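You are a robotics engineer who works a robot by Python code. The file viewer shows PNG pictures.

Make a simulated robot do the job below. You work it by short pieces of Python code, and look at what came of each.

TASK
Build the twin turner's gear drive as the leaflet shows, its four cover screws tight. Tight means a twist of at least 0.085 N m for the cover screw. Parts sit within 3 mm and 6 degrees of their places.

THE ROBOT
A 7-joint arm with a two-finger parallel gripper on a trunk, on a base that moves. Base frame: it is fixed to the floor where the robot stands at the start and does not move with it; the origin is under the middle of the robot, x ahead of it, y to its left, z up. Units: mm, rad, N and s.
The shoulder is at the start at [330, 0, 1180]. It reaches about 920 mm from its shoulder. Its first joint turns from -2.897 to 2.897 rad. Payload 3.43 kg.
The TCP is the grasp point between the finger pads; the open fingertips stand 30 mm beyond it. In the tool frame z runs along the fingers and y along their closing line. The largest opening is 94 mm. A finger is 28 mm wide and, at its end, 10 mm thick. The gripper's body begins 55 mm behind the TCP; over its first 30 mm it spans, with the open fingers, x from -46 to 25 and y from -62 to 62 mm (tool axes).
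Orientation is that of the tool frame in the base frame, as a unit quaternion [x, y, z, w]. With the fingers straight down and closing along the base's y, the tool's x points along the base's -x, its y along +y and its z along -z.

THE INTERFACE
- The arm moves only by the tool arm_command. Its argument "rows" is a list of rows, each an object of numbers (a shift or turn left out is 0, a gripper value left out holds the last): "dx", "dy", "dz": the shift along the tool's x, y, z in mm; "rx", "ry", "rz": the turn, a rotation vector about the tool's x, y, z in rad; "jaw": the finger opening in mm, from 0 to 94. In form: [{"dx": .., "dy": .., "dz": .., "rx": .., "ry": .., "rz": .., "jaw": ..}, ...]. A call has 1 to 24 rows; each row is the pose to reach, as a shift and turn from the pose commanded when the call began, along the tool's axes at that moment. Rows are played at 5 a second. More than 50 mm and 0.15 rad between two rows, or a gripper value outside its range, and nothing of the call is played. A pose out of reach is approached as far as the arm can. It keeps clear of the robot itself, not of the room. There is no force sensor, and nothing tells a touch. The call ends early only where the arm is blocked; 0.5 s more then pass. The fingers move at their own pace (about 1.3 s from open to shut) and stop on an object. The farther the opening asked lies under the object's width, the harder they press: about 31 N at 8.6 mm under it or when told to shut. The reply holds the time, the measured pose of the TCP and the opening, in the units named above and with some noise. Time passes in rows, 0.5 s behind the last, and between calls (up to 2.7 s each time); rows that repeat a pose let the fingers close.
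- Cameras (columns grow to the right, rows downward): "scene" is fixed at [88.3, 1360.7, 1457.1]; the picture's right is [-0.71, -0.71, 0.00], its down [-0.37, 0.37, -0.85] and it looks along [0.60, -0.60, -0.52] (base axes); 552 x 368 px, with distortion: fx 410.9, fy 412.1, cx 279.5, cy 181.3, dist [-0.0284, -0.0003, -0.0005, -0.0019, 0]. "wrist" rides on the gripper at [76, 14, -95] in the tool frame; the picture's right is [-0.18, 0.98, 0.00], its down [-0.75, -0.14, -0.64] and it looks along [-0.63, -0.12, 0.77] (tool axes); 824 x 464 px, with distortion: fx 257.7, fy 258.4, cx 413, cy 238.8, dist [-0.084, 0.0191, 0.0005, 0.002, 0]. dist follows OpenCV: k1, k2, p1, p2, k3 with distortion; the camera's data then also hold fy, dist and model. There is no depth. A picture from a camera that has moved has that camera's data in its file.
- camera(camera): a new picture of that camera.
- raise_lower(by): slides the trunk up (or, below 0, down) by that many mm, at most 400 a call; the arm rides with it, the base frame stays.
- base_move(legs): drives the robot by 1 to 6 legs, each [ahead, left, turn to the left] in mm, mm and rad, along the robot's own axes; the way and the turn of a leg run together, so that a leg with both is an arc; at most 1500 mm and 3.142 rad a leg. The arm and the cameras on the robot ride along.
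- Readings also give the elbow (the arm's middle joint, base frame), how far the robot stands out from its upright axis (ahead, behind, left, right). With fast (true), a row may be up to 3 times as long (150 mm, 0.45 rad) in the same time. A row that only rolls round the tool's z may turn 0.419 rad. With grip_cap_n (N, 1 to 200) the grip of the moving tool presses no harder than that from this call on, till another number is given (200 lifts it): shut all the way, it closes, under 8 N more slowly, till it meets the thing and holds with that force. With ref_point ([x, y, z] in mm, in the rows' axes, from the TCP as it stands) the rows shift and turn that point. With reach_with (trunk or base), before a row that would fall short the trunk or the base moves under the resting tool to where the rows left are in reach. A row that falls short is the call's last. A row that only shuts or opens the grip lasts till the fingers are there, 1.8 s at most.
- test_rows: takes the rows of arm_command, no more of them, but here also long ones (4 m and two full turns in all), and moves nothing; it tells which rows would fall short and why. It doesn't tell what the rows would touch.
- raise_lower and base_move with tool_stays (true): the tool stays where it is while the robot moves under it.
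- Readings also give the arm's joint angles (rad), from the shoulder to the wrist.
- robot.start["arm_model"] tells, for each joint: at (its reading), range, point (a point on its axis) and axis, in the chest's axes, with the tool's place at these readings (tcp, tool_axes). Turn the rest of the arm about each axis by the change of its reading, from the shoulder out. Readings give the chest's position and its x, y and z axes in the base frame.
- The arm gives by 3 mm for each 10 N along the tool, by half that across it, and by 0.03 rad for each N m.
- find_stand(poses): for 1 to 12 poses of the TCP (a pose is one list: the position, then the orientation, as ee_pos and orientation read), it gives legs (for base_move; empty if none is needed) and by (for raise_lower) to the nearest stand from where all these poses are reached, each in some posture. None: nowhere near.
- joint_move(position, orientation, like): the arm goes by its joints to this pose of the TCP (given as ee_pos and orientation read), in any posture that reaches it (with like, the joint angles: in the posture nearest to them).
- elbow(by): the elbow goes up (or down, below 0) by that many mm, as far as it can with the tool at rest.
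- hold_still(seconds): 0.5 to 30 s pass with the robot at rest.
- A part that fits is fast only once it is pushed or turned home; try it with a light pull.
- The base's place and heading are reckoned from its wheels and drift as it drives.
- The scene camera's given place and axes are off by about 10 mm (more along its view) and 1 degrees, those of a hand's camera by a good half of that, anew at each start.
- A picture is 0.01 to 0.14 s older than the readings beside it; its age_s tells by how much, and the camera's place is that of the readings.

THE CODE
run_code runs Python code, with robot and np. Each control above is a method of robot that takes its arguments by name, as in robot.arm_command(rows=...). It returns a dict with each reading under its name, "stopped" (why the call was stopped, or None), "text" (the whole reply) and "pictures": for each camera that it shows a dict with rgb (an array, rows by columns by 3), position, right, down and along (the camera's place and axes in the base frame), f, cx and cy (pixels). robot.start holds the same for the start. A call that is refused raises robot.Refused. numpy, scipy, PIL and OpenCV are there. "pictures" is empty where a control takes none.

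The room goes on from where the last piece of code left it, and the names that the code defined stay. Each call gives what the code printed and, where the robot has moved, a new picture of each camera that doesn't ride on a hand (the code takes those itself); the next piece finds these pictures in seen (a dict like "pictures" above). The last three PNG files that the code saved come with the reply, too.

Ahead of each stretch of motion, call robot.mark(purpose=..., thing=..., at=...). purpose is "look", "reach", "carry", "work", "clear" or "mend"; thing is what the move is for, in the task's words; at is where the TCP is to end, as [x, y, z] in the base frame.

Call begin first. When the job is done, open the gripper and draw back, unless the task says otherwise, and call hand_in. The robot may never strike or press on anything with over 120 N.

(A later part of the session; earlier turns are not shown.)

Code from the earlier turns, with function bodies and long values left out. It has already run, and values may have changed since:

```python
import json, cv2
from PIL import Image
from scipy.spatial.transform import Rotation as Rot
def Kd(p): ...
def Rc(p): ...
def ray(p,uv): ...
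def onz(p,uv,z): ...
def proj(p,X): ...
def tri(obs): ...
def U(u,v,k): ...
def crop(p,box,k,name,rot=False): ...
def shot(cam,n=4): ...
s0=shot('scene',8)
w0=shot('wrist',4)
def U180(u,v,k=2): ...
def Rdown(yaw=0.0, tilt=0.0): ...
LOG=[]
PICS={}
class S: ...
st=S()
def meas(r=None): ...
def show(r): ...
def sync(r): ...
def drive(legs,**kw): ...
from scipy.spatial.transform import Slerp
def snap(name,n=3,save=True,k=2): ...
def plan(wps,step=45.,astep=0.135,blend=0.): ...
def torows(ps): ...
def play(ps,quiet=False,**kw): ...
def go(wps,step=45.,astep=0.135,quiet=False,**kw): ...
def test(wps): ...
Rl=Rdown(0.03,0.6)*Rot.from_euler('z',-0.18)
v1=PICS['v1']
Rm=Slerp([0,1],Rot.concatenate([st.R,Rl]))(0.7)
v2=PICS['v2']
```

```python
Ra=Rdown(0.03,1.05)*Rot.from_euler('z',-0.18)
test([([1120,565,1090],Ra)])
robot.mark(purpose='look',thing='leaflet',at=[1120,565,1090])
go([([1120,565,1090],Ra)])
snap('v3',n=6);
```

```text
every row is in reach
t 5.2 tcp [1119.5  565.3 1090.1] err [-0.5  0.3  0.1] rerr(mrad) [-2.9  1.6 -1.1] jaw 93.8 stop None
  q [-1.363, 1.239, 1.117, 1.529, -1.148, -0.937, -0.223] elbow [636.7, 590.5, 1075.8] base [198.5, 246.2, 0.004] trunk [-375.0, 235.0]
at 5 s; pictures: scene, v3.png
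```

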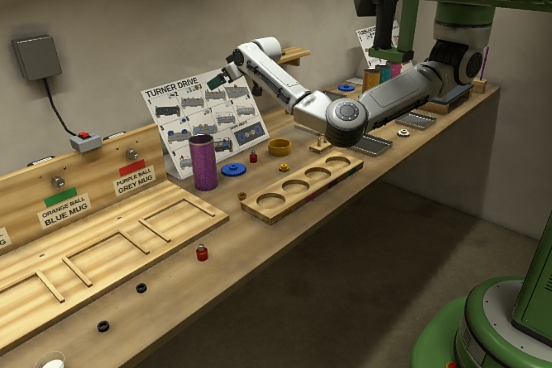

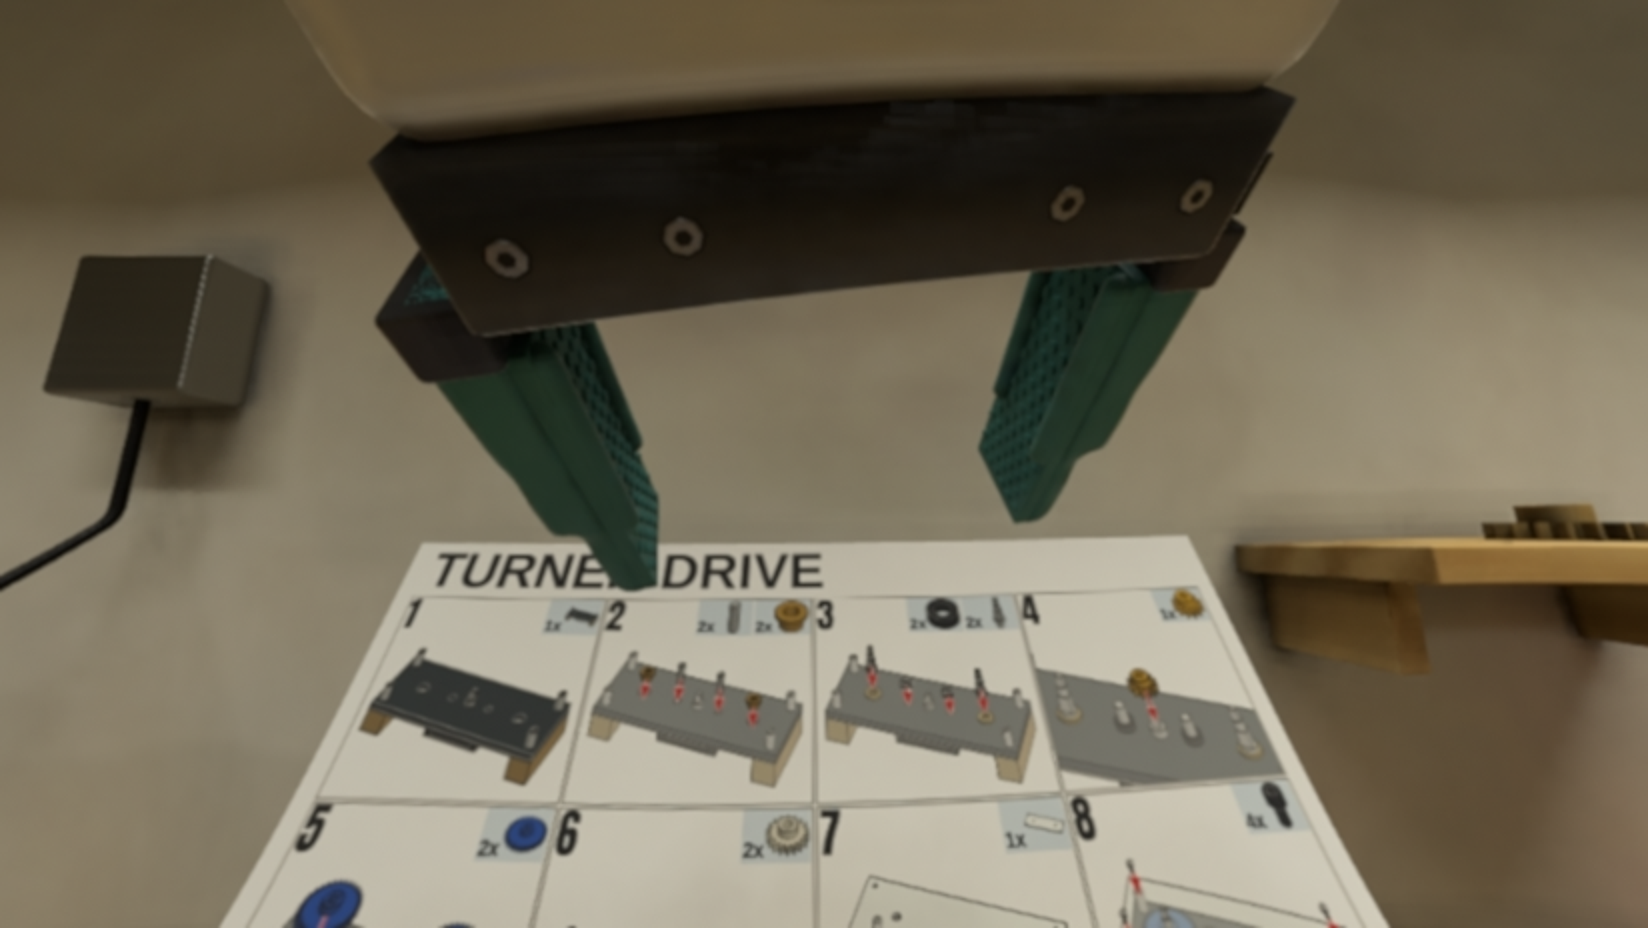

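```python
v3=PICS['v3']
def cropr(p,box,k,name,sharp=True):
    # box in coordinates of the 2x, 180-turned picture
    a=p['rgb'][::-1,::-1]; x0,y0,x1,y1=[int(v//2) for v in box]
    im=a[y0:y1,x0:x1].astype(np.float32)
    im=cv2.resize(im,None,fx=k,fy=k,interpolation=cv2.INTER_CUBIC)
    if sharp: im=im+1.2*(im-cv2.GaussianBlur(im,(0,0),k*1.0))
    Image.fromarray(np.clip(im,0,255).astype(np.uint8)).save(name)
cropr(v3,(340,580,830,810),7,'a.png');cropr(v3,(810,580,1300,810),7,'b.png')
for n,a,b in [('n3',(810,302),(825,615)),('n6',(678,430),(568,833)),('n7',(818,420),(829,833)),('n8',(953,412),(1084,820)),('n4',(943,298),(1031,610)),('sg',(1310,238),(1556,508))]:
    print(n,tri([(v2,U180(*a)),(v3,U180(*b))]))
```

```text
n3 (array([1259.7,  566.8, 1034. ]), [0.6, 0.6])
n6 (array([1196.2,  660.8,  961.8]), [0.3, 0.3])
n7 (array([1188. ,  564.2,  969.5]), [0.2, 0.2])
n8 (array([1205.8,  467. ,  964.2]), [1.1, 1.1])
n4 (array([1259.7,  465.5, 1035.4]), [0.6, 0.6])
sg (array([1269.3,  161.5, 1082. ]), [0.9, 0.9])
at 5 s; pictures: a.png, b.png
```

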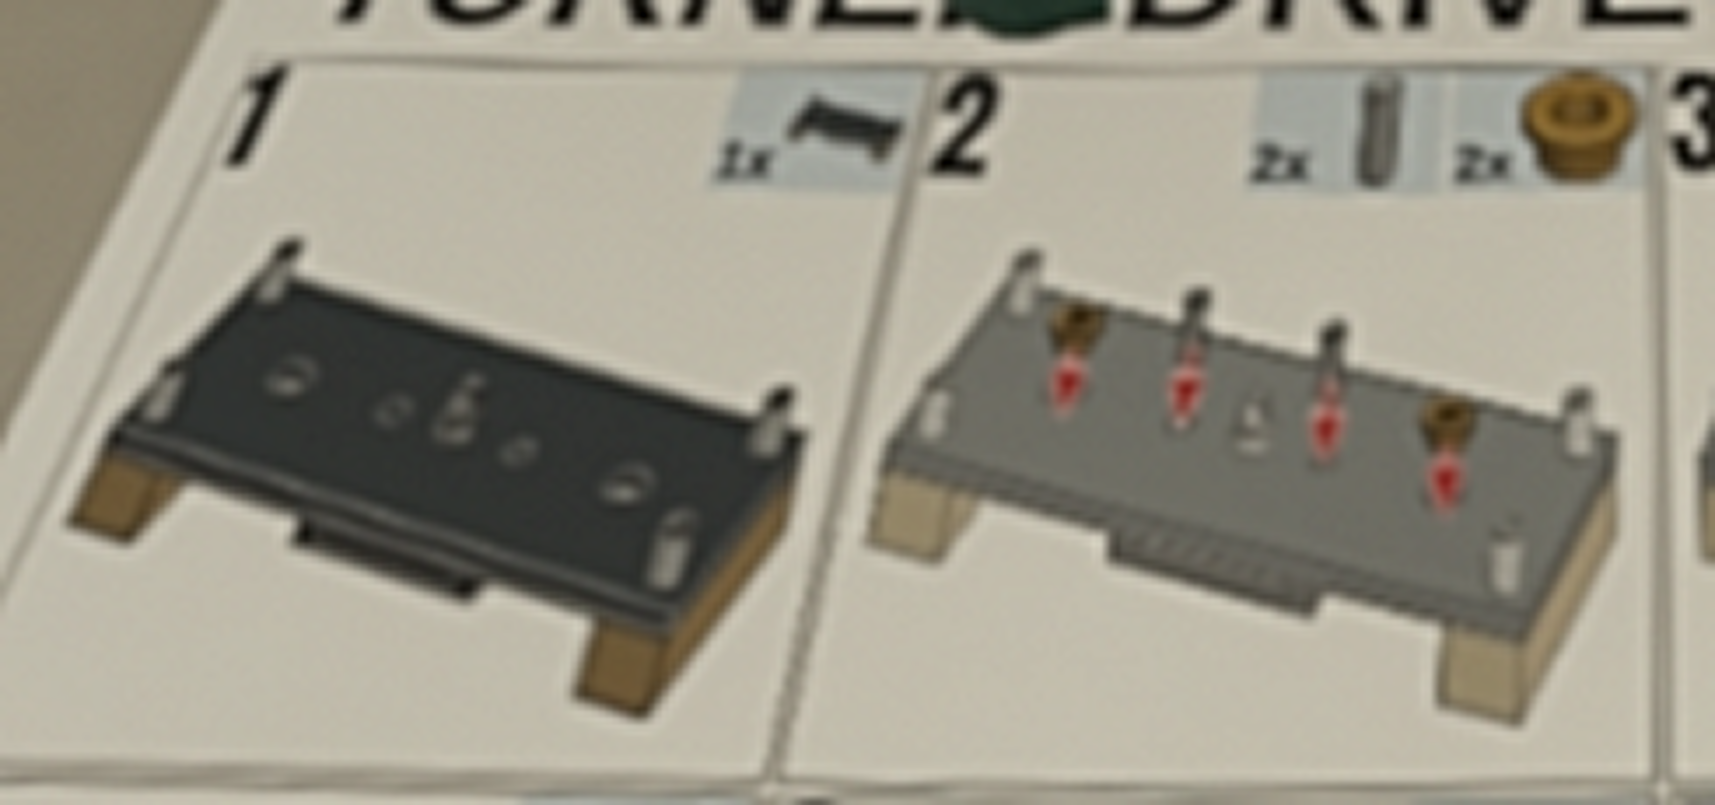

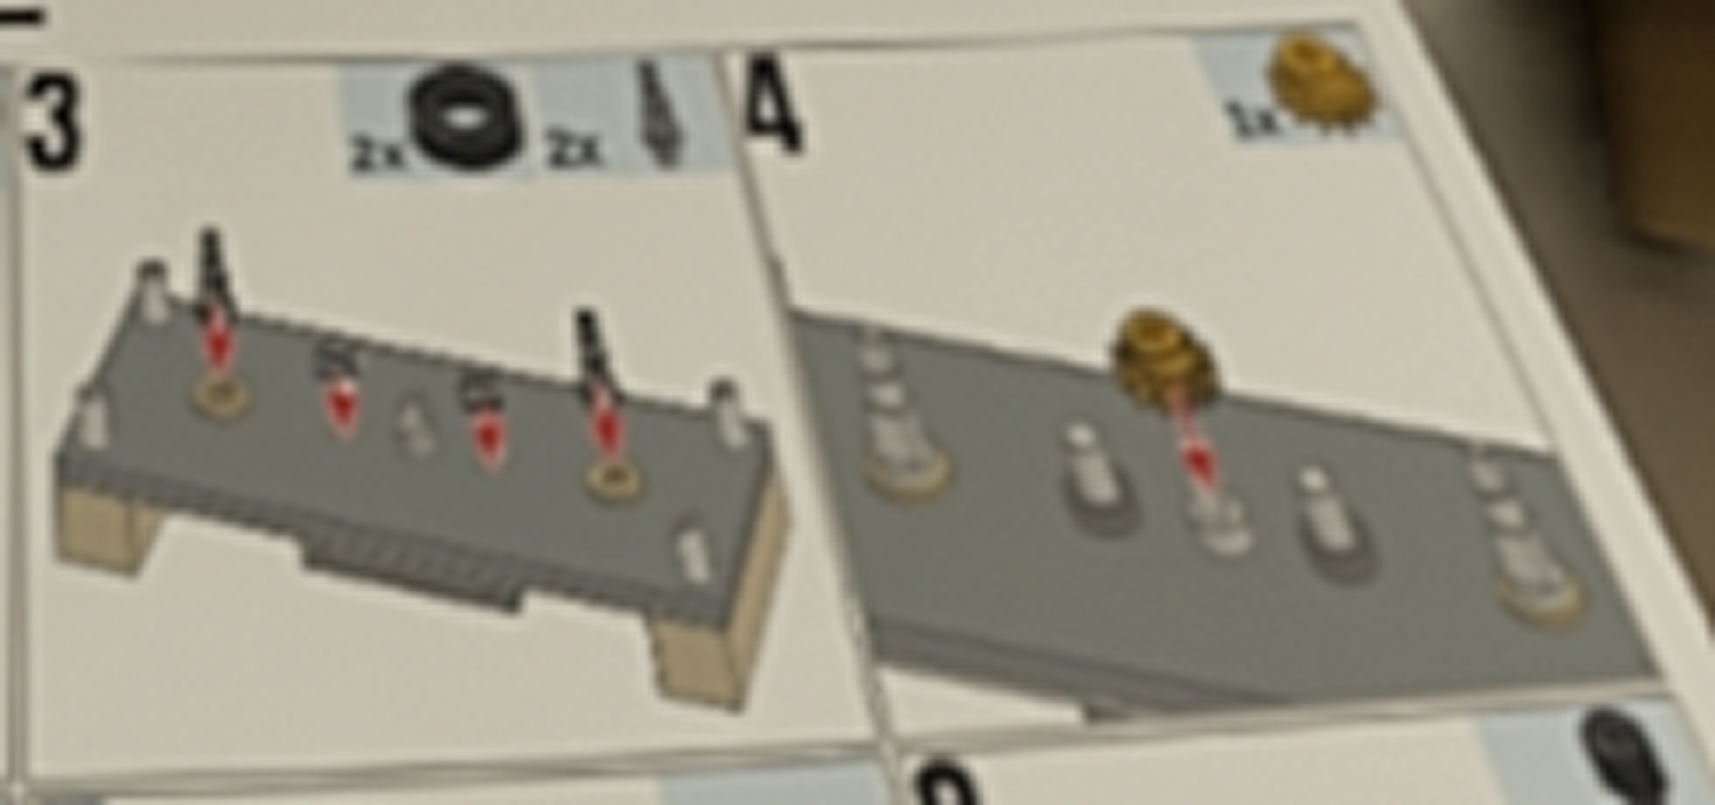

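```python
Rb=Rdown(0.03,0.74)*Rot.from_euler('z',-0.18)
robot.mark(purpose='look',thing='leaflet',at=[1100,565,1030])
go([([1100,565,1030],Rb)])
v4=snap('v4',n=6);
```

```text
t 6.4 tcp [1100.2  567.1 1029.9] err [ 0.2  2.1 -0.1] rerr(mrad) [-2.9  3.4  1.5] jaw 93.8 stop None
  q [-1.339, 1.3, 1.201, 1.454, -1.213, -1.152, -0.223] elbow [645.0, 593.0, 1093.5] base [198.5, 246.2, 0.004] trunk [-375.0, 235.0]
at 6 s; pictures: scene, v4.png
```

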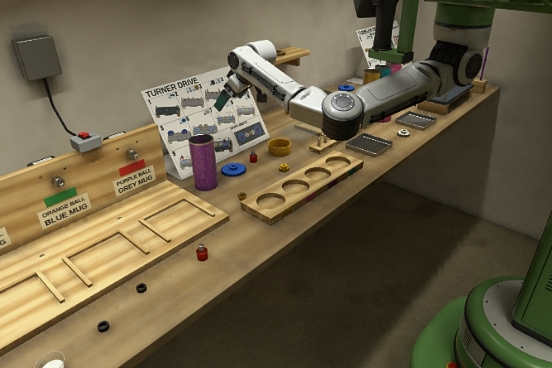

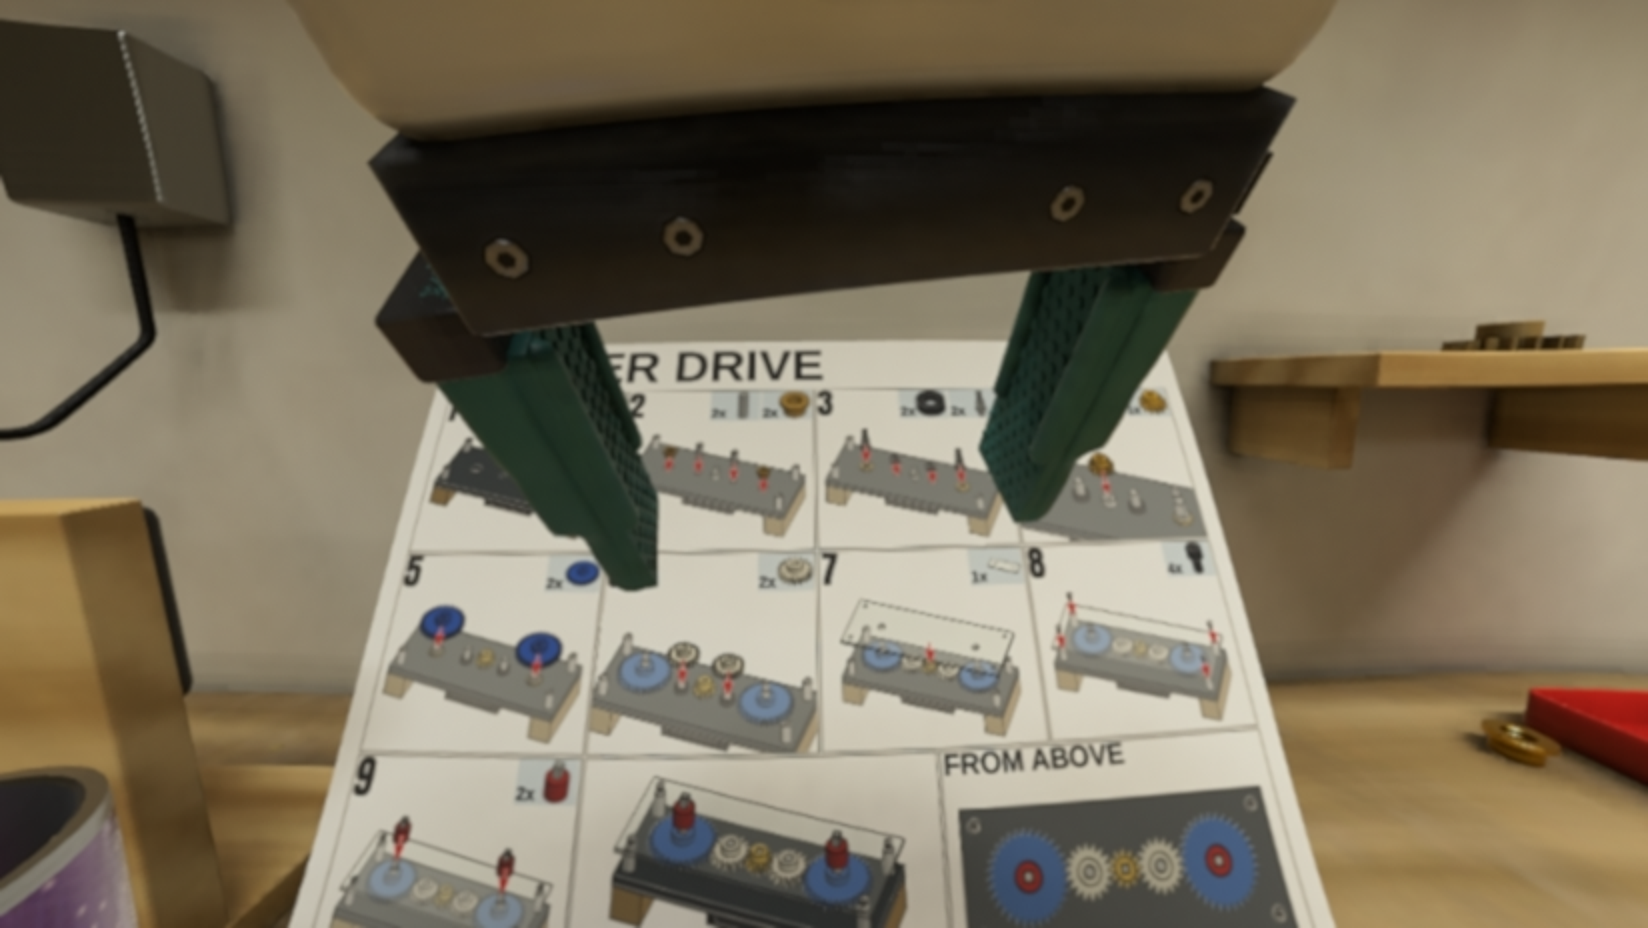

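```python
cropr(v4,(370,540,830,770),7,'a.png');cropr(v4,(810,530,1270,760),7,'b.png');cropr(v4,(320,740,1330,928),4,'c.png')
```

```text
at 6 s; pictures: a.png, b.png
```

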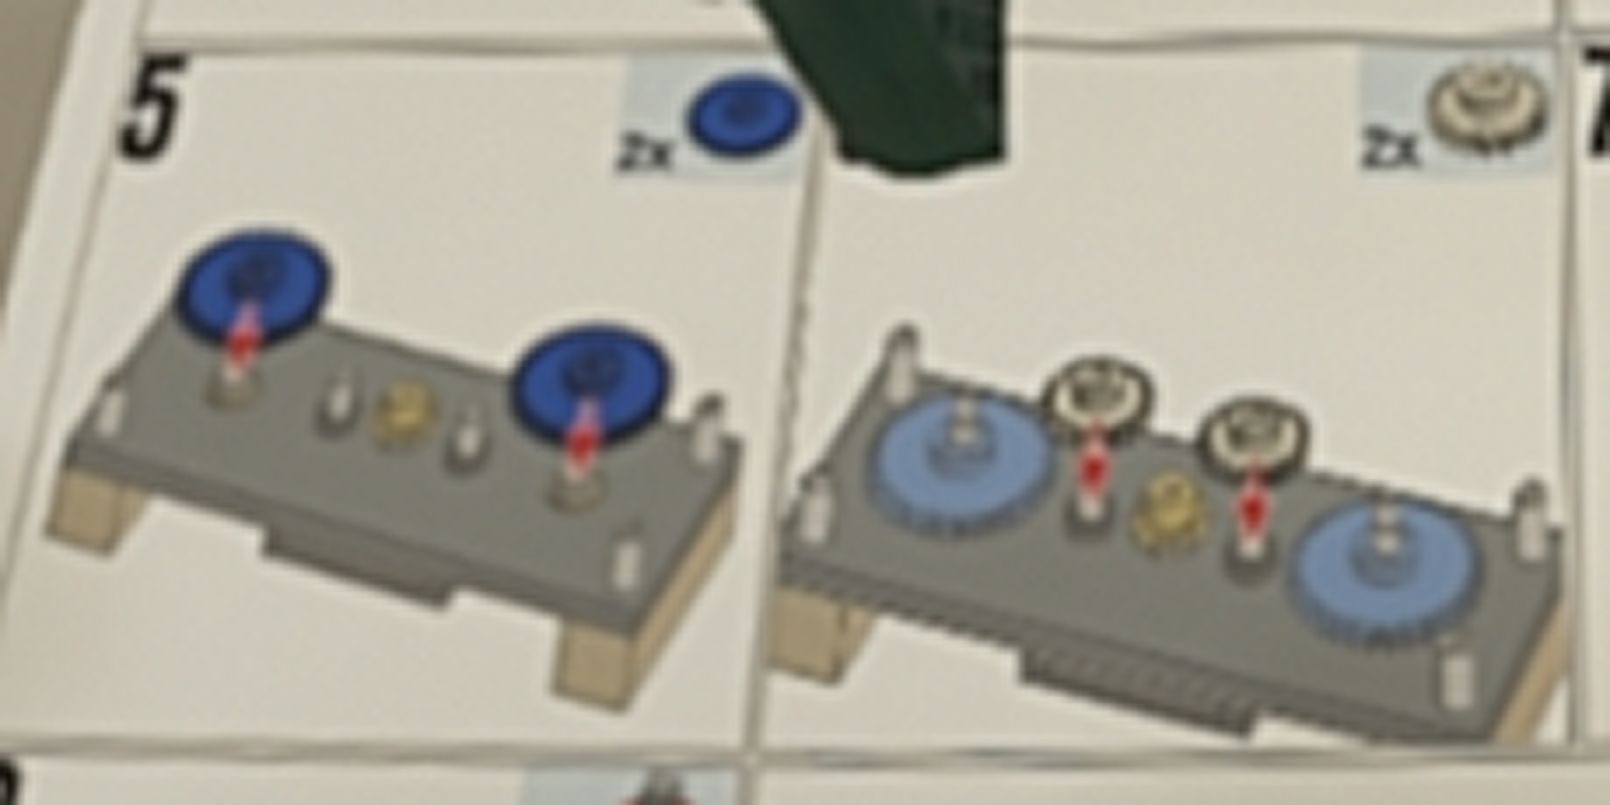

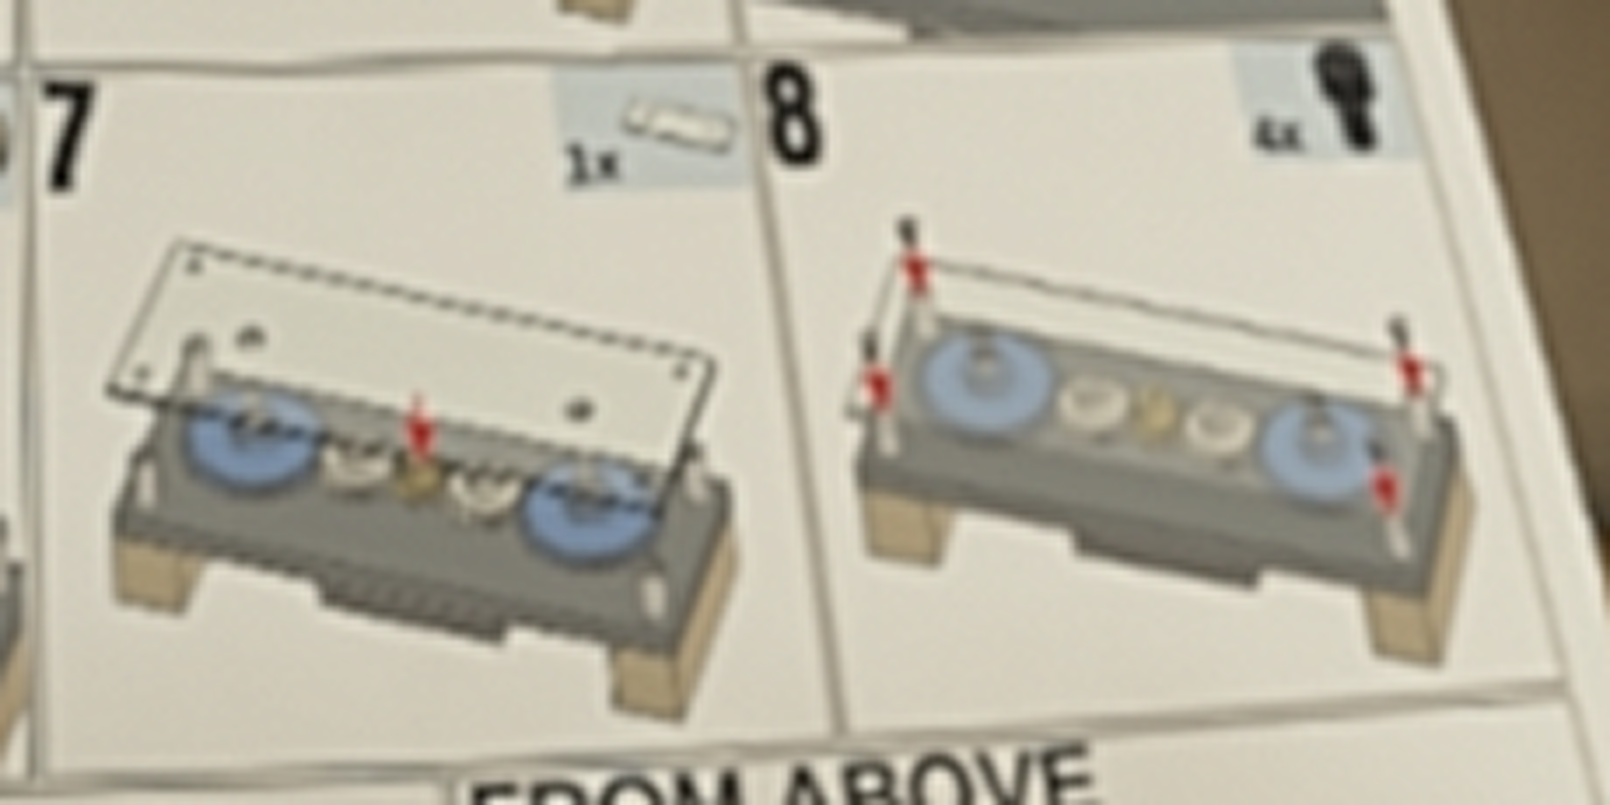

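```python
robot.mark(purpose='reach',thing='bush',at=[893,711,840])
go([([1000,590,1000],Rdown(-0.15,0.28)*Rot.from_euler('z',-0.1))],quiet=True); snap('v5')
go([([930,650,960],Rdown(0.25,0.05))]); snap('v6');
```

```text
t 9.5 tcp [930.4 651.1 961.8] err [0.4 1.1 1.8] rerr(mrad) [-2.2 -0.7  0.6] jaw 93.8 stop None
  q [-1.492, 1.426, 1.407, 1.328, -1.389, -1.644, -0.061] elbow [593.4, 614.7, 1131.3] base [198.5, 246.2, 0.004] trunk [-375.0, 235.0]
at 10 s; pictures: scene, v5.png, v6.png
```

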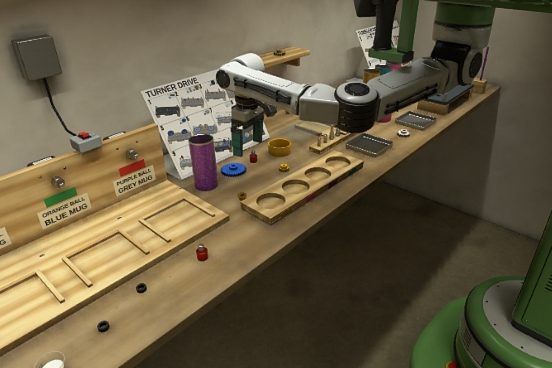

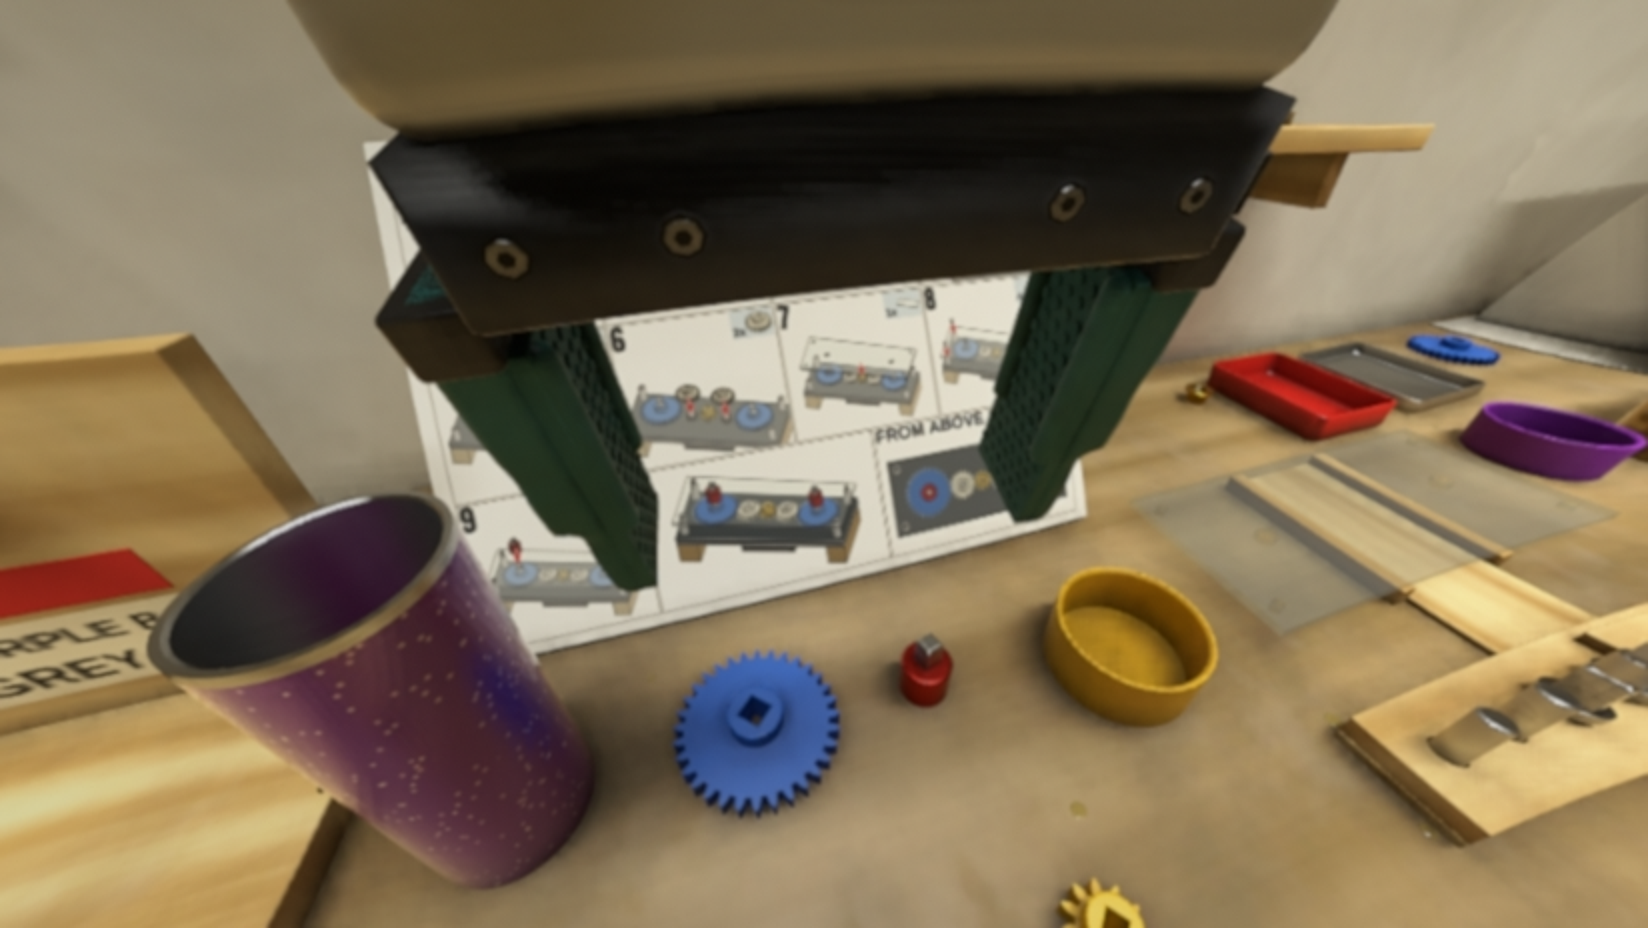

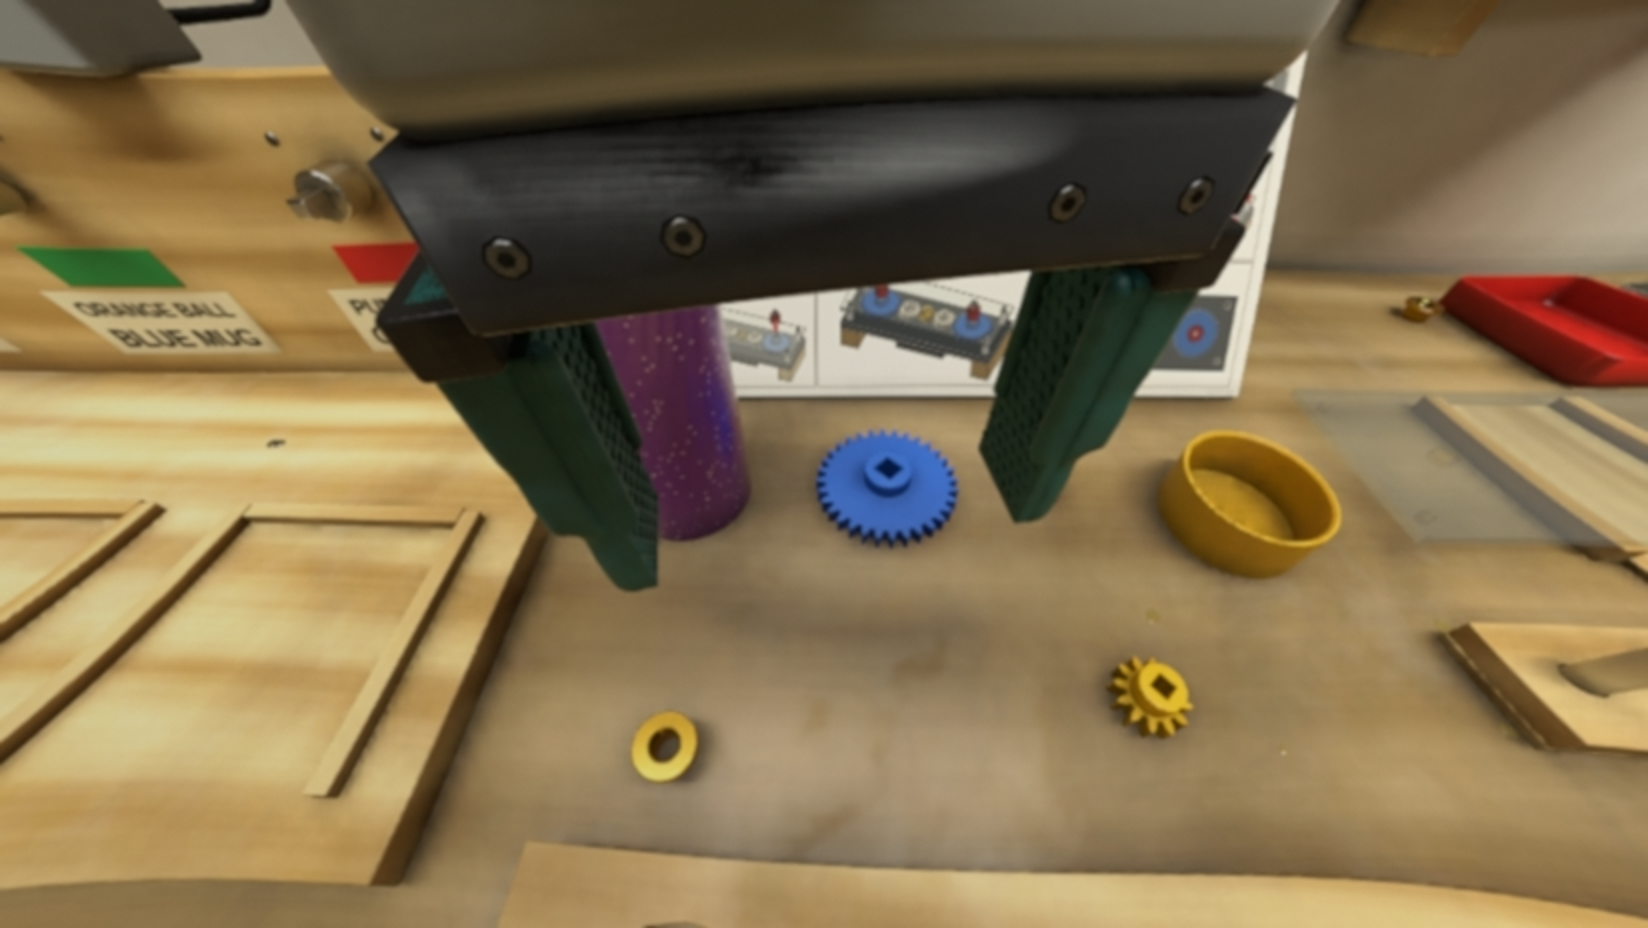

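```python
np.set_printoptions(precision=2,suppress=True)
ts=[];rs=[]
for n,p in PICS.items():
    tp,tR=p['tcp']; t=tR.inv().apply(p['position']-tp); rr=tR.inv()*Rot.from_matrix(Rc(p)); ts.append(t); rs.append(rr)
    print(n,t,rr.as_rotvec()*1000)
print(robot.start['text'][:1500])
# gripper mask
def gmask():
    m=np.full((928,1648),255,np.uint8)
    cv2.fillPoly(m,[np.array([(270,0),(1360,0),(1310,100),(1260,250),(1130,450),(1050,535),(1005,535),(965,450),(1015,285),(615,330),(670,490),(670,600),(610,605),(540,545),(420,395),(360,325),(355,150)])],0)
    return cv2.resize(m,(824,464))[::-1,::-1].copy()
GM=gmask()
sift=cv2.SIFT_create(contrastThreshold=0.012,nOctaveLayers=4)
def feats(p,up=2):
    g=cv2.cvtColor(p['rgb'],cv2.COLOR_RGB2GRAY)
    g=cv2.resize(g,None,fx=up,fy=up,interpolation=cv2.INTER_CUBIC)
    k,d=sift.detectAndCompute(g,cv2.resize(GM,None,fx=up,fy=up))
    return np.array([((a.pt[0]+.5)/up-.5,(a.pt[1]+.5)/up-.5) for a in k]),d,np.array([a.size/up for a in k])
F={n:feats(p) for n,p in PICS.items()}
print({n:len(f[0]) for n,f in F.items()})
```

```text
v1 [ 77.77  13.46 -94.9 ] [-505.03 -609.13 1677.29]
v2 [ 78.01  13.43 -95.03] [-504.86 -610.72 1678.05]
v3 [ 76.55  13.8  -95.6 ] [-508.14 -605.92 1677.43]
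v4 [ 78.88  10.73 -96.11] [-507.78 -607.55 1675.83]
v5 [ 77.22  13.65 -94.28] [-508.11 -607.27 1675.56]
v6 [ 78.24  12.73 -92.56] [-504.42 -608.02 1677.27]
time: 0.0
ee_pos: [571.6, 319.5, 1120.4]
orientation: [0.0, 1.0, 0.0, 0.0]
grip_width: 93.8
joint angles: [-1.801, 1.534, 1.122, 1.862, -1.67, -2.011, -0.075]
elbow: [280.6, 366.4, 1181.5]
trunk travel left (down, up): [-375.0, 235.0]
robot x, y, heading: [2.5, -1.4, -0.0]
stands out: [620.0, 450.0, 454.0, 290.0]
chest position: [331.0, 1.2, 1179.3]
chest axes: [[1.0, 0.0, -0.0001], [0.0, 1.0, -0.0002], [0.0001, 0.0002, 1.0]]
{'v1': 1663, 'v2': 1719, 'v3': 1019, 'v4': 2000, 'v5': 1561, 'v6': 883}
at 10 s; pictures: none, as the robot has not moved
```

```python
from scipy.optimize import least_squares
from scipy.sparse import lil_matrix
def und(p,uv):
    K,d=Kd(p); return cv2.undistortPointsIter(np.array(uv,float).reshape(-1,1,2),K,d,None,None,(3,50,1e-9))[:,0]
def pairmatch(a,b,tol=4.):
    pa,pb=PICS[a],PICS[b]; ua,da,_=F[a]; ub,db,_=F[b]
    ms=cv2.BFMatcher().knnMatch(da,db,k=2); m=[(x.queryIdx,x.trainIdx) for x,y in ms if x.distance<0.75*y.distance]
    if not m: return []
    m=np.array(m); va=np.c_[und(pa,ua[m[:,0]]),np.ones(len(m))]@Rc(pa).T; vb=np.c_[und(pb,ub[m[:,1]]),np.ones(len(m))]@Rc(pb).T
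    va/=np.linalg.norm(va,axis=1)[:,None];vb/=np.linalg.norm(vb,axis=1)[:,None]
    t=pb['position']-pa['position']; n=np.cross(t,va); n/=np.linalg.norm(n,axis=1)[:,None]
    e=np.abs((n*vb).sum(1))*258
    return [tuple(x) for x in m[e<tol]]
def tracks(names,tol=5):
    par={}
    def f(x):
        while par.setdefault(x,x)!=x: x=par[x]
        return x
    for i,a in enumerate(names):
        for b in names[i+1:]:
            m=pairmatch(a,b,tol)
            for x,y in m: par[f((a,x))]=f((b,y))
    G={}
    for x in list(par): G.setdefault(f(x),[]).append(x)
    T=[];seenk=set()
    for g in G.values():
        if len(set(n for n,_ in g))<len(g): continue
        if max(F[n][2][i] for n,i in g)>14: continue
        obs=[(n,F[n][0][i]) for n,i in sorted(g)]
        key=(obs[0][0],tuple(obs[0][1].round(1)))
        if key in seenk: continue
        seenk.add(key)
        X,e=tri([(PICS[n],uv) for n,uv in obs])
        if max(e)<6 and all((X-PICS[n]['position'])@PICS[n]['along']>60 for n,_ in obs) and X[0]<1450 and X[2]>700: T.append((X,obs))
    return T
names=list(PICS); T=tracks(names); print(len(T),np.bincount([len(o) for _,o in T]))
K0,D0=Kd(v1)
def pj(c):
    x=c[...,0]/c[...,2];y=c[...,1]/c[...,2];r2=x*x+y*y;k1,k2,p1,p2,k3=D0
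    g=1+k1*r2+k2*r2*r2
    return np.stack([K0[0,0]*(x*g+2*p1*x*y+p2*(r2+2*x*x))+K0[0,2],K0[1,1]*(y*g+p1*(r2+2*y*y)+2*p2*x*y)+K0[1,2]],-1)
def BA(names,T,sp=0.3,sr=0.001,h0=np.zeros(6),verbose=True):
    nv=len(names); vi=np.array([names.index(n) for _,o in T for n,_ in o]); ti=np.array([i for i,(_,o) in enumerate(T) for _ in o]); uv=np.array([u for _,o in T for _,u in o])
    C=np.array([PICS[n]['position'] for n in names]); R0=Rot.from_matrix([Rc(PICS[n]) for n in names])
    def cams(x):
        h=x[:6]; d=x[6:6+6*nv].reshape(nv,6)
        return C+R0.apply(h[:3])+d[:,:3],(R0*Rot.from_rotvec(h[3:]/1000)*Rot.from_rotvec(d[:,3:]/1000)).as_matrix()
    def res(x):
        c,R=cams(x); X=x[6+6*nv:].reshape(-1,3); d=x[6:6+6*nv].reshape(nv,6)
        e=(pj(np.einsum('ni,nij->nj',X[ti]-c[vi],R[vi]))-uv)/0.3
        n=np.linalg.norm(e,axis=1)+1e-9; e=e*(np.sqrt(2*np.log1p(n*n/2))/n)[:,None]
        return np.r_[e.ravel(),x[:3]/5,x[3:6]/9,(d/[sp,sp,sp,sr*1e3,sr*1e3,sr*1e3]).ravel()]
    x=np.r_[h0,np.zeros(6*nv),np.array([X for X,_ in T]).ravel()]
    Sp=lil_matrix((2*len(vi)+6+6*nv,len(x)),dtype=int)
    for k in range(len(vi)):
        Sp[2*k:2*k+2,:6]=1;Sp[2*k:2*k+2,6+6*vi[k]:12+6*vi[k]]=1;Sp[2*k:2*k+2,6+6*nv+3*ti[k]:9+6*nv+3*ti[k]]=1
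    for k in range(6+6*nv): Sp[2*len(vi)+k,k]=1
    from scipy.optimize._numdiff import approx_derivative,group_columns
    import scipy.sparse as sps, scipy.sparse.linalg as spl
    Sp=Sp.tocsr(); gr=group_columns(Sp); lam=1e-4
    for it in range(60):
        r=res(x); J=approx_derivative(res,x,sparsity=(Sp,gr),method='2-point',abs_step=1e-5); H=(J.T@J).tocsc()
        for _ in range(8):
            dx=spl.spsolve(H+lam*sps.diags(H.diagonal()+1e-6),-J.T@r); r2=res(x+dx)
            if r2@r2<r@r: x=x+dx; lam/=5; break
            lam*=5
        if r@r-r2@r2<1e-3: break
    cov=spl.splu((H+1e-9*sps.eye(len(x))).tocsc()).solve(np.eye(len(x),6))[:6]
    c,R=cams(x); X=x[6+6*nv:].reshape(-1,3); e=np.linalg.norm(pj(np.einsum('ni,nij->nj',X[ti]-c[vi],R[vi]))-uv,axis=1)
    if verbose:
        print('cost',r@r,'h',x[:6],'sd',np.sqrt(np.diag(cov)),'median px',np.median(e))
        for i,n in enumerate(names): print(n,(vi==i).sum(),x[6+6*i:12+6*i],np.median(e[vi==i]).round(2) if (vi==i).any() else None)
    return x[:6],X,c,R
for sp,sr in((0.02,0.00005),(0.3,0.001),(1,0.003)): h,X,c,R=BA(names,T,sp,sr)
```

```text
684 [  0   0 541 124  19]
cost 2036.9553596169644 h [ 6.74 -6.65  7.38 -5.91  2.98 -4.18] sd [0.41 0.29 0.17 0.44 0.37 0.35] median px 0.17247238481888455
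v1 95 [ 0.01 -0.    0.01 -0.03  0.01  0.02] 0.29
v2 434 [-0.02 -0.01  0.02 -0.03  0.   -0.06] 0.18
v3 188 [-0.   -0.09 -0.01  0.02 -0.14 -0.08] 0.18
v4 314 [ 0.02  0.13  0.01 -0.03  0.23  0.06] 0.16
v5 347 [ 0.   -0.   -0.03  0.06 -0.03  0.08] 0.17
v6 152 [-0.   -0.03 -0.01  0.01 -0.07 -0.01] 0.16
cost 1047.7030399454886 h [ 1.27 -3.36  1.89  1.82  1.58  2.92] sd [1.4  0.66 0.64 2.24 1.18 1.39] median px 0.10922470413291915
v1 95 [ 0.03  0.28  0.09 -0.49  1.25 -0.12] 0.16
v2 434 [-0.09  0.05  0.17  0.04  0.22  0.07] 0.13
v3 188 [-0.23 -0.64 -0.04  0.75 -0.46 -0.33] 0.08
v4 314 [ 0.35  0.67  0.16 -0.89  0.85  1.28] 0.09
v5 347 [ 0.04 -0.18 -0.59  0.19 -0.83  0.75] 0.11
v6 152 [-0.09 -0.19  0.22  0.43 -1.   -1.61] 0.11
cost 1025.951711973072 h [ 0.3  -2.92  1.62  2.07  2.55  5.65] sd [3.29 1.72 1.64 5.08 2.82 3.4 ] median px 0.10982245773027965
v1 95 [ 0.01  0.88 -0.04 -0.65  0.78 -0.83] 0.16
v2 434 [-0.06  0.2  -0.11 -0.39 -0.2  -0.08] 0.13
v3 188 [-0.18 -1.21  0.22  1.72 -0.29  1.08] 0.08
v4 314 [ 0.29  0.3   0.23 -0.67  1.67  2.45] 0.09
v5 347 [ 0.1  -0.01 -0.72 -0.   -1.17  0.51] 0.11
v6 152 [-0.15 -0.15  0.44  0.21 -0.52 -2.51] 0.11
at 10 s; pictures: none, as the robot has not moved
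```

```python
print('cmd',st.p, 'v6 cam',PICS['v6']['position'])
for i in range(5):
    r=robot.hold_still(seconds=0.5); p=robot.camera(camera='wrist')['pictures']['wrist']; tp,tR=meas(r)
    print(r['time'],tp,(tR*st.R.inv()).as_rotvec()*1000,'cam',p['position'],(Rot.from_matrix(Rc(p))*Rot.from_matrix(Rc(PICS['v6'])).inv()).as_rotvec()*1000,tR.inv().apply(p['position']-tp),r['joint angles'],r['chest position'],r['robot x, y, heading'])
    q=PICS['v6']; a=cv2.cvtColor(q['rgb'],cv2.COLOR_RGB2GRAY).astype(np.float32)[20:200,100:700];b=cv2.cvtColor(p['rgb'],cv2.COLOR_RGB2GRAY).astype(np.float32)[20:200,100:700]
    print('   shift',cv2.findTransformECC(a,b,np.eye(2,3,dtype=np.float32),cv2.MOTION_TRANSLATION)[1][:,2])
st.r=r
```

```text
cmd [930. 650. 960.] v6 cam [ 847.   643.1 1050.3]
10.0 [930.3 651.4 962. ] [-2.13 -0.66 -1.35] cam [ 846.9  643.3 1050.5] [ 0.7  -0.22 -0.77] [ 78.29  12.48 -92.57] [-1.494, 1.426, 1.407, 1.328, -1.389, -1.644, -0.061] [529.3, 249.8, 1179.9] [198.5, 246.2, 0.004]
   shift [-0.71  0.08]
10.5 [930.4 651.3 962.1] [-2.13 -0.66 -1.35] cam [ 847.   643.2 1050.6] [ 0.79 -0.5  -0.98] [ 78.29  12.48 -92.57] [-1.494, 1.426, 1.407, 1.328, -1.389, -1.644, -0.061] [529.3, 249.8, 1179.9] [198.5, 246.2, 0.004]
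   shift [-0.64 -0.06]
11.0 [930.4 651.3 962.1] [-2.13 -0.66 -1.35] cam [ 847.   643.2 1050.5] [ 0.7  -0.47 -0.94] [ 78.29  12.48 -92.47] [-1.494, 1.426, 1.407, 1.328, -1.389, -1.644, -0.061] [529.3, 249.8, 1179.9] [198.5, 246.2, 0.004]
   shift [-0.59 -0.04]
11.6 [930.4 651.3 962.1] [-2.13 -0.66 -1.35] cam [ 847.   643.2 1050.5] [ 0.67 -0.47 -0.98] [ 78.29  12.48 -92.47] [-1.494, 1.426, 1.407, 1.328, -1.389, -1.644, -0.061] [529.3, 249.8, 1179.9] [198.5, 246.2, 0.004]
   shift [-0.57 -0.01]
12.1 [930.4 651.3 962.1] [-2.13 -0.66 -1.35] cam [ 847.   643.2 1050.5] [ 0.67 -0.47 -0.98] [ 78.29  12.48 -92.47] [-1.494, 1.426, 1.407, 1.328, -1.389, -1.644, -0.061] [529.3, 249.8, 1179.9] [198.5, 246.2, 0.004]
   shift [-0.6  -0.02]
at 12 s; pictures: scene
```

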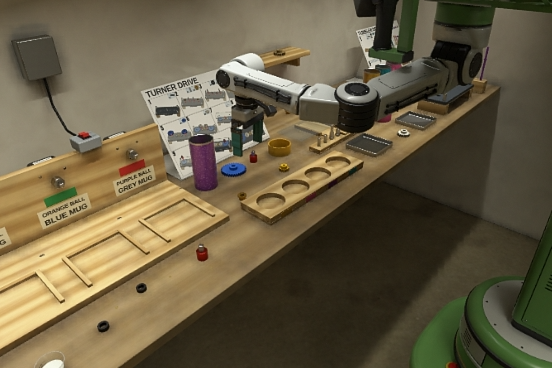

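```python
snap('v6',save=False); F['v6']=feats(PICS['v6'])
for n,p in PICS.items():
    tp,tR=p['cmd']; t=tR.inv().apply(p['position']-tp); rr=tR.inv()*Rot.from_matrix(Rc(p))
    print(n,t,rr.as_rotvec()*1000,'ee-cmd',p['tcp'][0]-tp,(p['tcp'][1]*tR.inv()).as_rotvec()*1000)
T=tracks(names); h,X,c,R=BA(names,T,0.3,0.001)
```

```text
v1 [ 77.77  13.46 -94.9 ] [-505.03 -609.13 1677.29] ee-cmd [0. 0. 0.] [0. 0. 0.]
v2 [ 77.91  15.27 -95.59] [-498.66 -610.18 1679.04] ee-cmd [-0.6  1.4  0. ] [-2.52  4.04 -2.66]
v3 [ 76.47  14.18 -96.2 ] [-505.36 -605.37 1675.16] ee-cmd [-0.5  0.3  0.1] [-2.91  1.59 -1.05]
v4 [ 78.06  12.57 -96.15] [-505.02 -604.19 1673.48] ee-cmd [ 0.2  2.1 -0.1] [-2.87  3.44  1.49]
v5 [ 77.39  14.3  -94.56] [-508.92 -615.08 1672.64] ee-cmd [0.1 0.2 0.8] [-5.2  -4.89 -1.12]
v6 [ 77.48  13.95 -94.49] [-503.72 -610.07 1676.73] ee-cmd [0.4 1.3 2.1] [-2.13 -0.66 -1.35]
cost 1041.4030859606187 h [ 2.51 -3.59  2.35  0.54  1.63  2.58] sd [1.39 0.66 0.64 2.25 1.18 1.4 ] median px 0.10982309493420779
v1 93 [ 0.02  0.25  0.1  -0.22  1.2  -0.19] 0.15
v2 436 [-0.    0.07  0.08 -0.13  0.1  -0.08] 0.13
v3 188 [-0.28 -0.64 -0.09  0.87 -0.38 -0.38] 0.08
v4 318 [ 0.39  0.67  0.21 -0.87  0.81  1.21] 0.09
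v5 347 [ 0.02 -0.27 -0.57  0.18 -0.44  0.89] 0.12
v6 163 [-0.15 -0.09  0.27  0.19 -1.28 -1.42] 0.12
at 12 s; pictures: none, as the robot has not moved
```

```python
H=h.copy()
def cor(p,h=None):
    h=H if h is None else h
    if isinstance(p,str): p=PICS[p]
    q=dict(p); R0=Rot.from_matrix(Rc(p)); q['position']=p['position']+R0.apply(h[:3]); M=(R0*Rot.from_rotvec(h[3:]/1000)).as_matrix()
    q['right'],q['down'],q['along']=M.T; return q
print(tri([(cor('v1'),U180(626,602)),(cor('v6'),U180(664,746))]))
print('spot',tri([(cor('v1'),U180(876,492)),(cor('v5'),U180(1078,808)),(cor('v6'),U180(1153,615))]))
print('spot2',tri([(cor('v5'),U180(1333,719)),(cor('v6'),U180(1442,628))]))
print('leaf',tri([(cor('v1'),U180(941,358)),(cor('v2'),U180(1100,633)),(cor('v5'),U180(1085,516)),(cor('v6'),U180(1238,397))]))
print('pinion',tri([(cor('v1'),U180(868,522)),(cor('v6'),U180(1163,687))]))
print('blue',tri([(cor('v2'),U180(738,768)),(cor('v5'),U180(755,710)),(cor('v6'),U180(888,467))]))
print('bush2',tri([(cor('v2'),U180(1253,510)),(cor('v4'),U180(1520,733)),(cor('v5'),U180(1196,388)),(cor('v6'),U180(1421,302))]))
print('blue2',tri([(cor('v1'),U180(1302,248)),(cor('v2'),U180(1624,484)),(cor('v5'),U180(1456,341))]))
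cropr(v4,(1440,680,1620,800),10,'a.png')
robot.mark(purpose='reach',thing='bush',at=[895,713,840])
go([([897,711,890],Rdown(0.0,0),40)]); 
def settle(s=0.5): st.r=robot.hold_still(seconds=s); return st.r
settle(); snap('v7');
```

```text
(array([892.81, 716.77, 803.56]), [1.5, 1.5])
spot (array([968.7 , 479.67, 794.46]), [0.7, 0.3, 0.5])
spot2 (array([967.69, 313.04, 788.78]), [0.6, 0.6])
leaf (array([1142.52,  352.4 ,  800.42]), [1.2, 0.9, 0.6, 1.0])
pinion (array([924.85, 499.99, 814.45]), [0.7, 0.7])
blue (array([1044.36,  620.5 ,  816.42]), [0.6, 0.2, 0.7])
bush2 (array([1263.93,  125.99,  820.72]), [0.8, 2.9, 2.1, 2.1])
blue2 (array([1277.68, -319.5 ,  824.68]), [0.9, 1.1, 0.5])
t 13.1 tcp [897.6 711.4 890.6] err [0.6 0.4 0.6] rerr(mrad) [-4.  4. -2.] jaw 39.5 stop None
  q [-1.52, 1.353, 1.464, 1.136, -1.33, -1.58, 0.4] elbow [580.1, 609.1, 1104.5] base [198.5, 246.1, 0.004] trunk [-375.0, 235.0]
at 14 s; pictures: scene, a.png, v7.png
```

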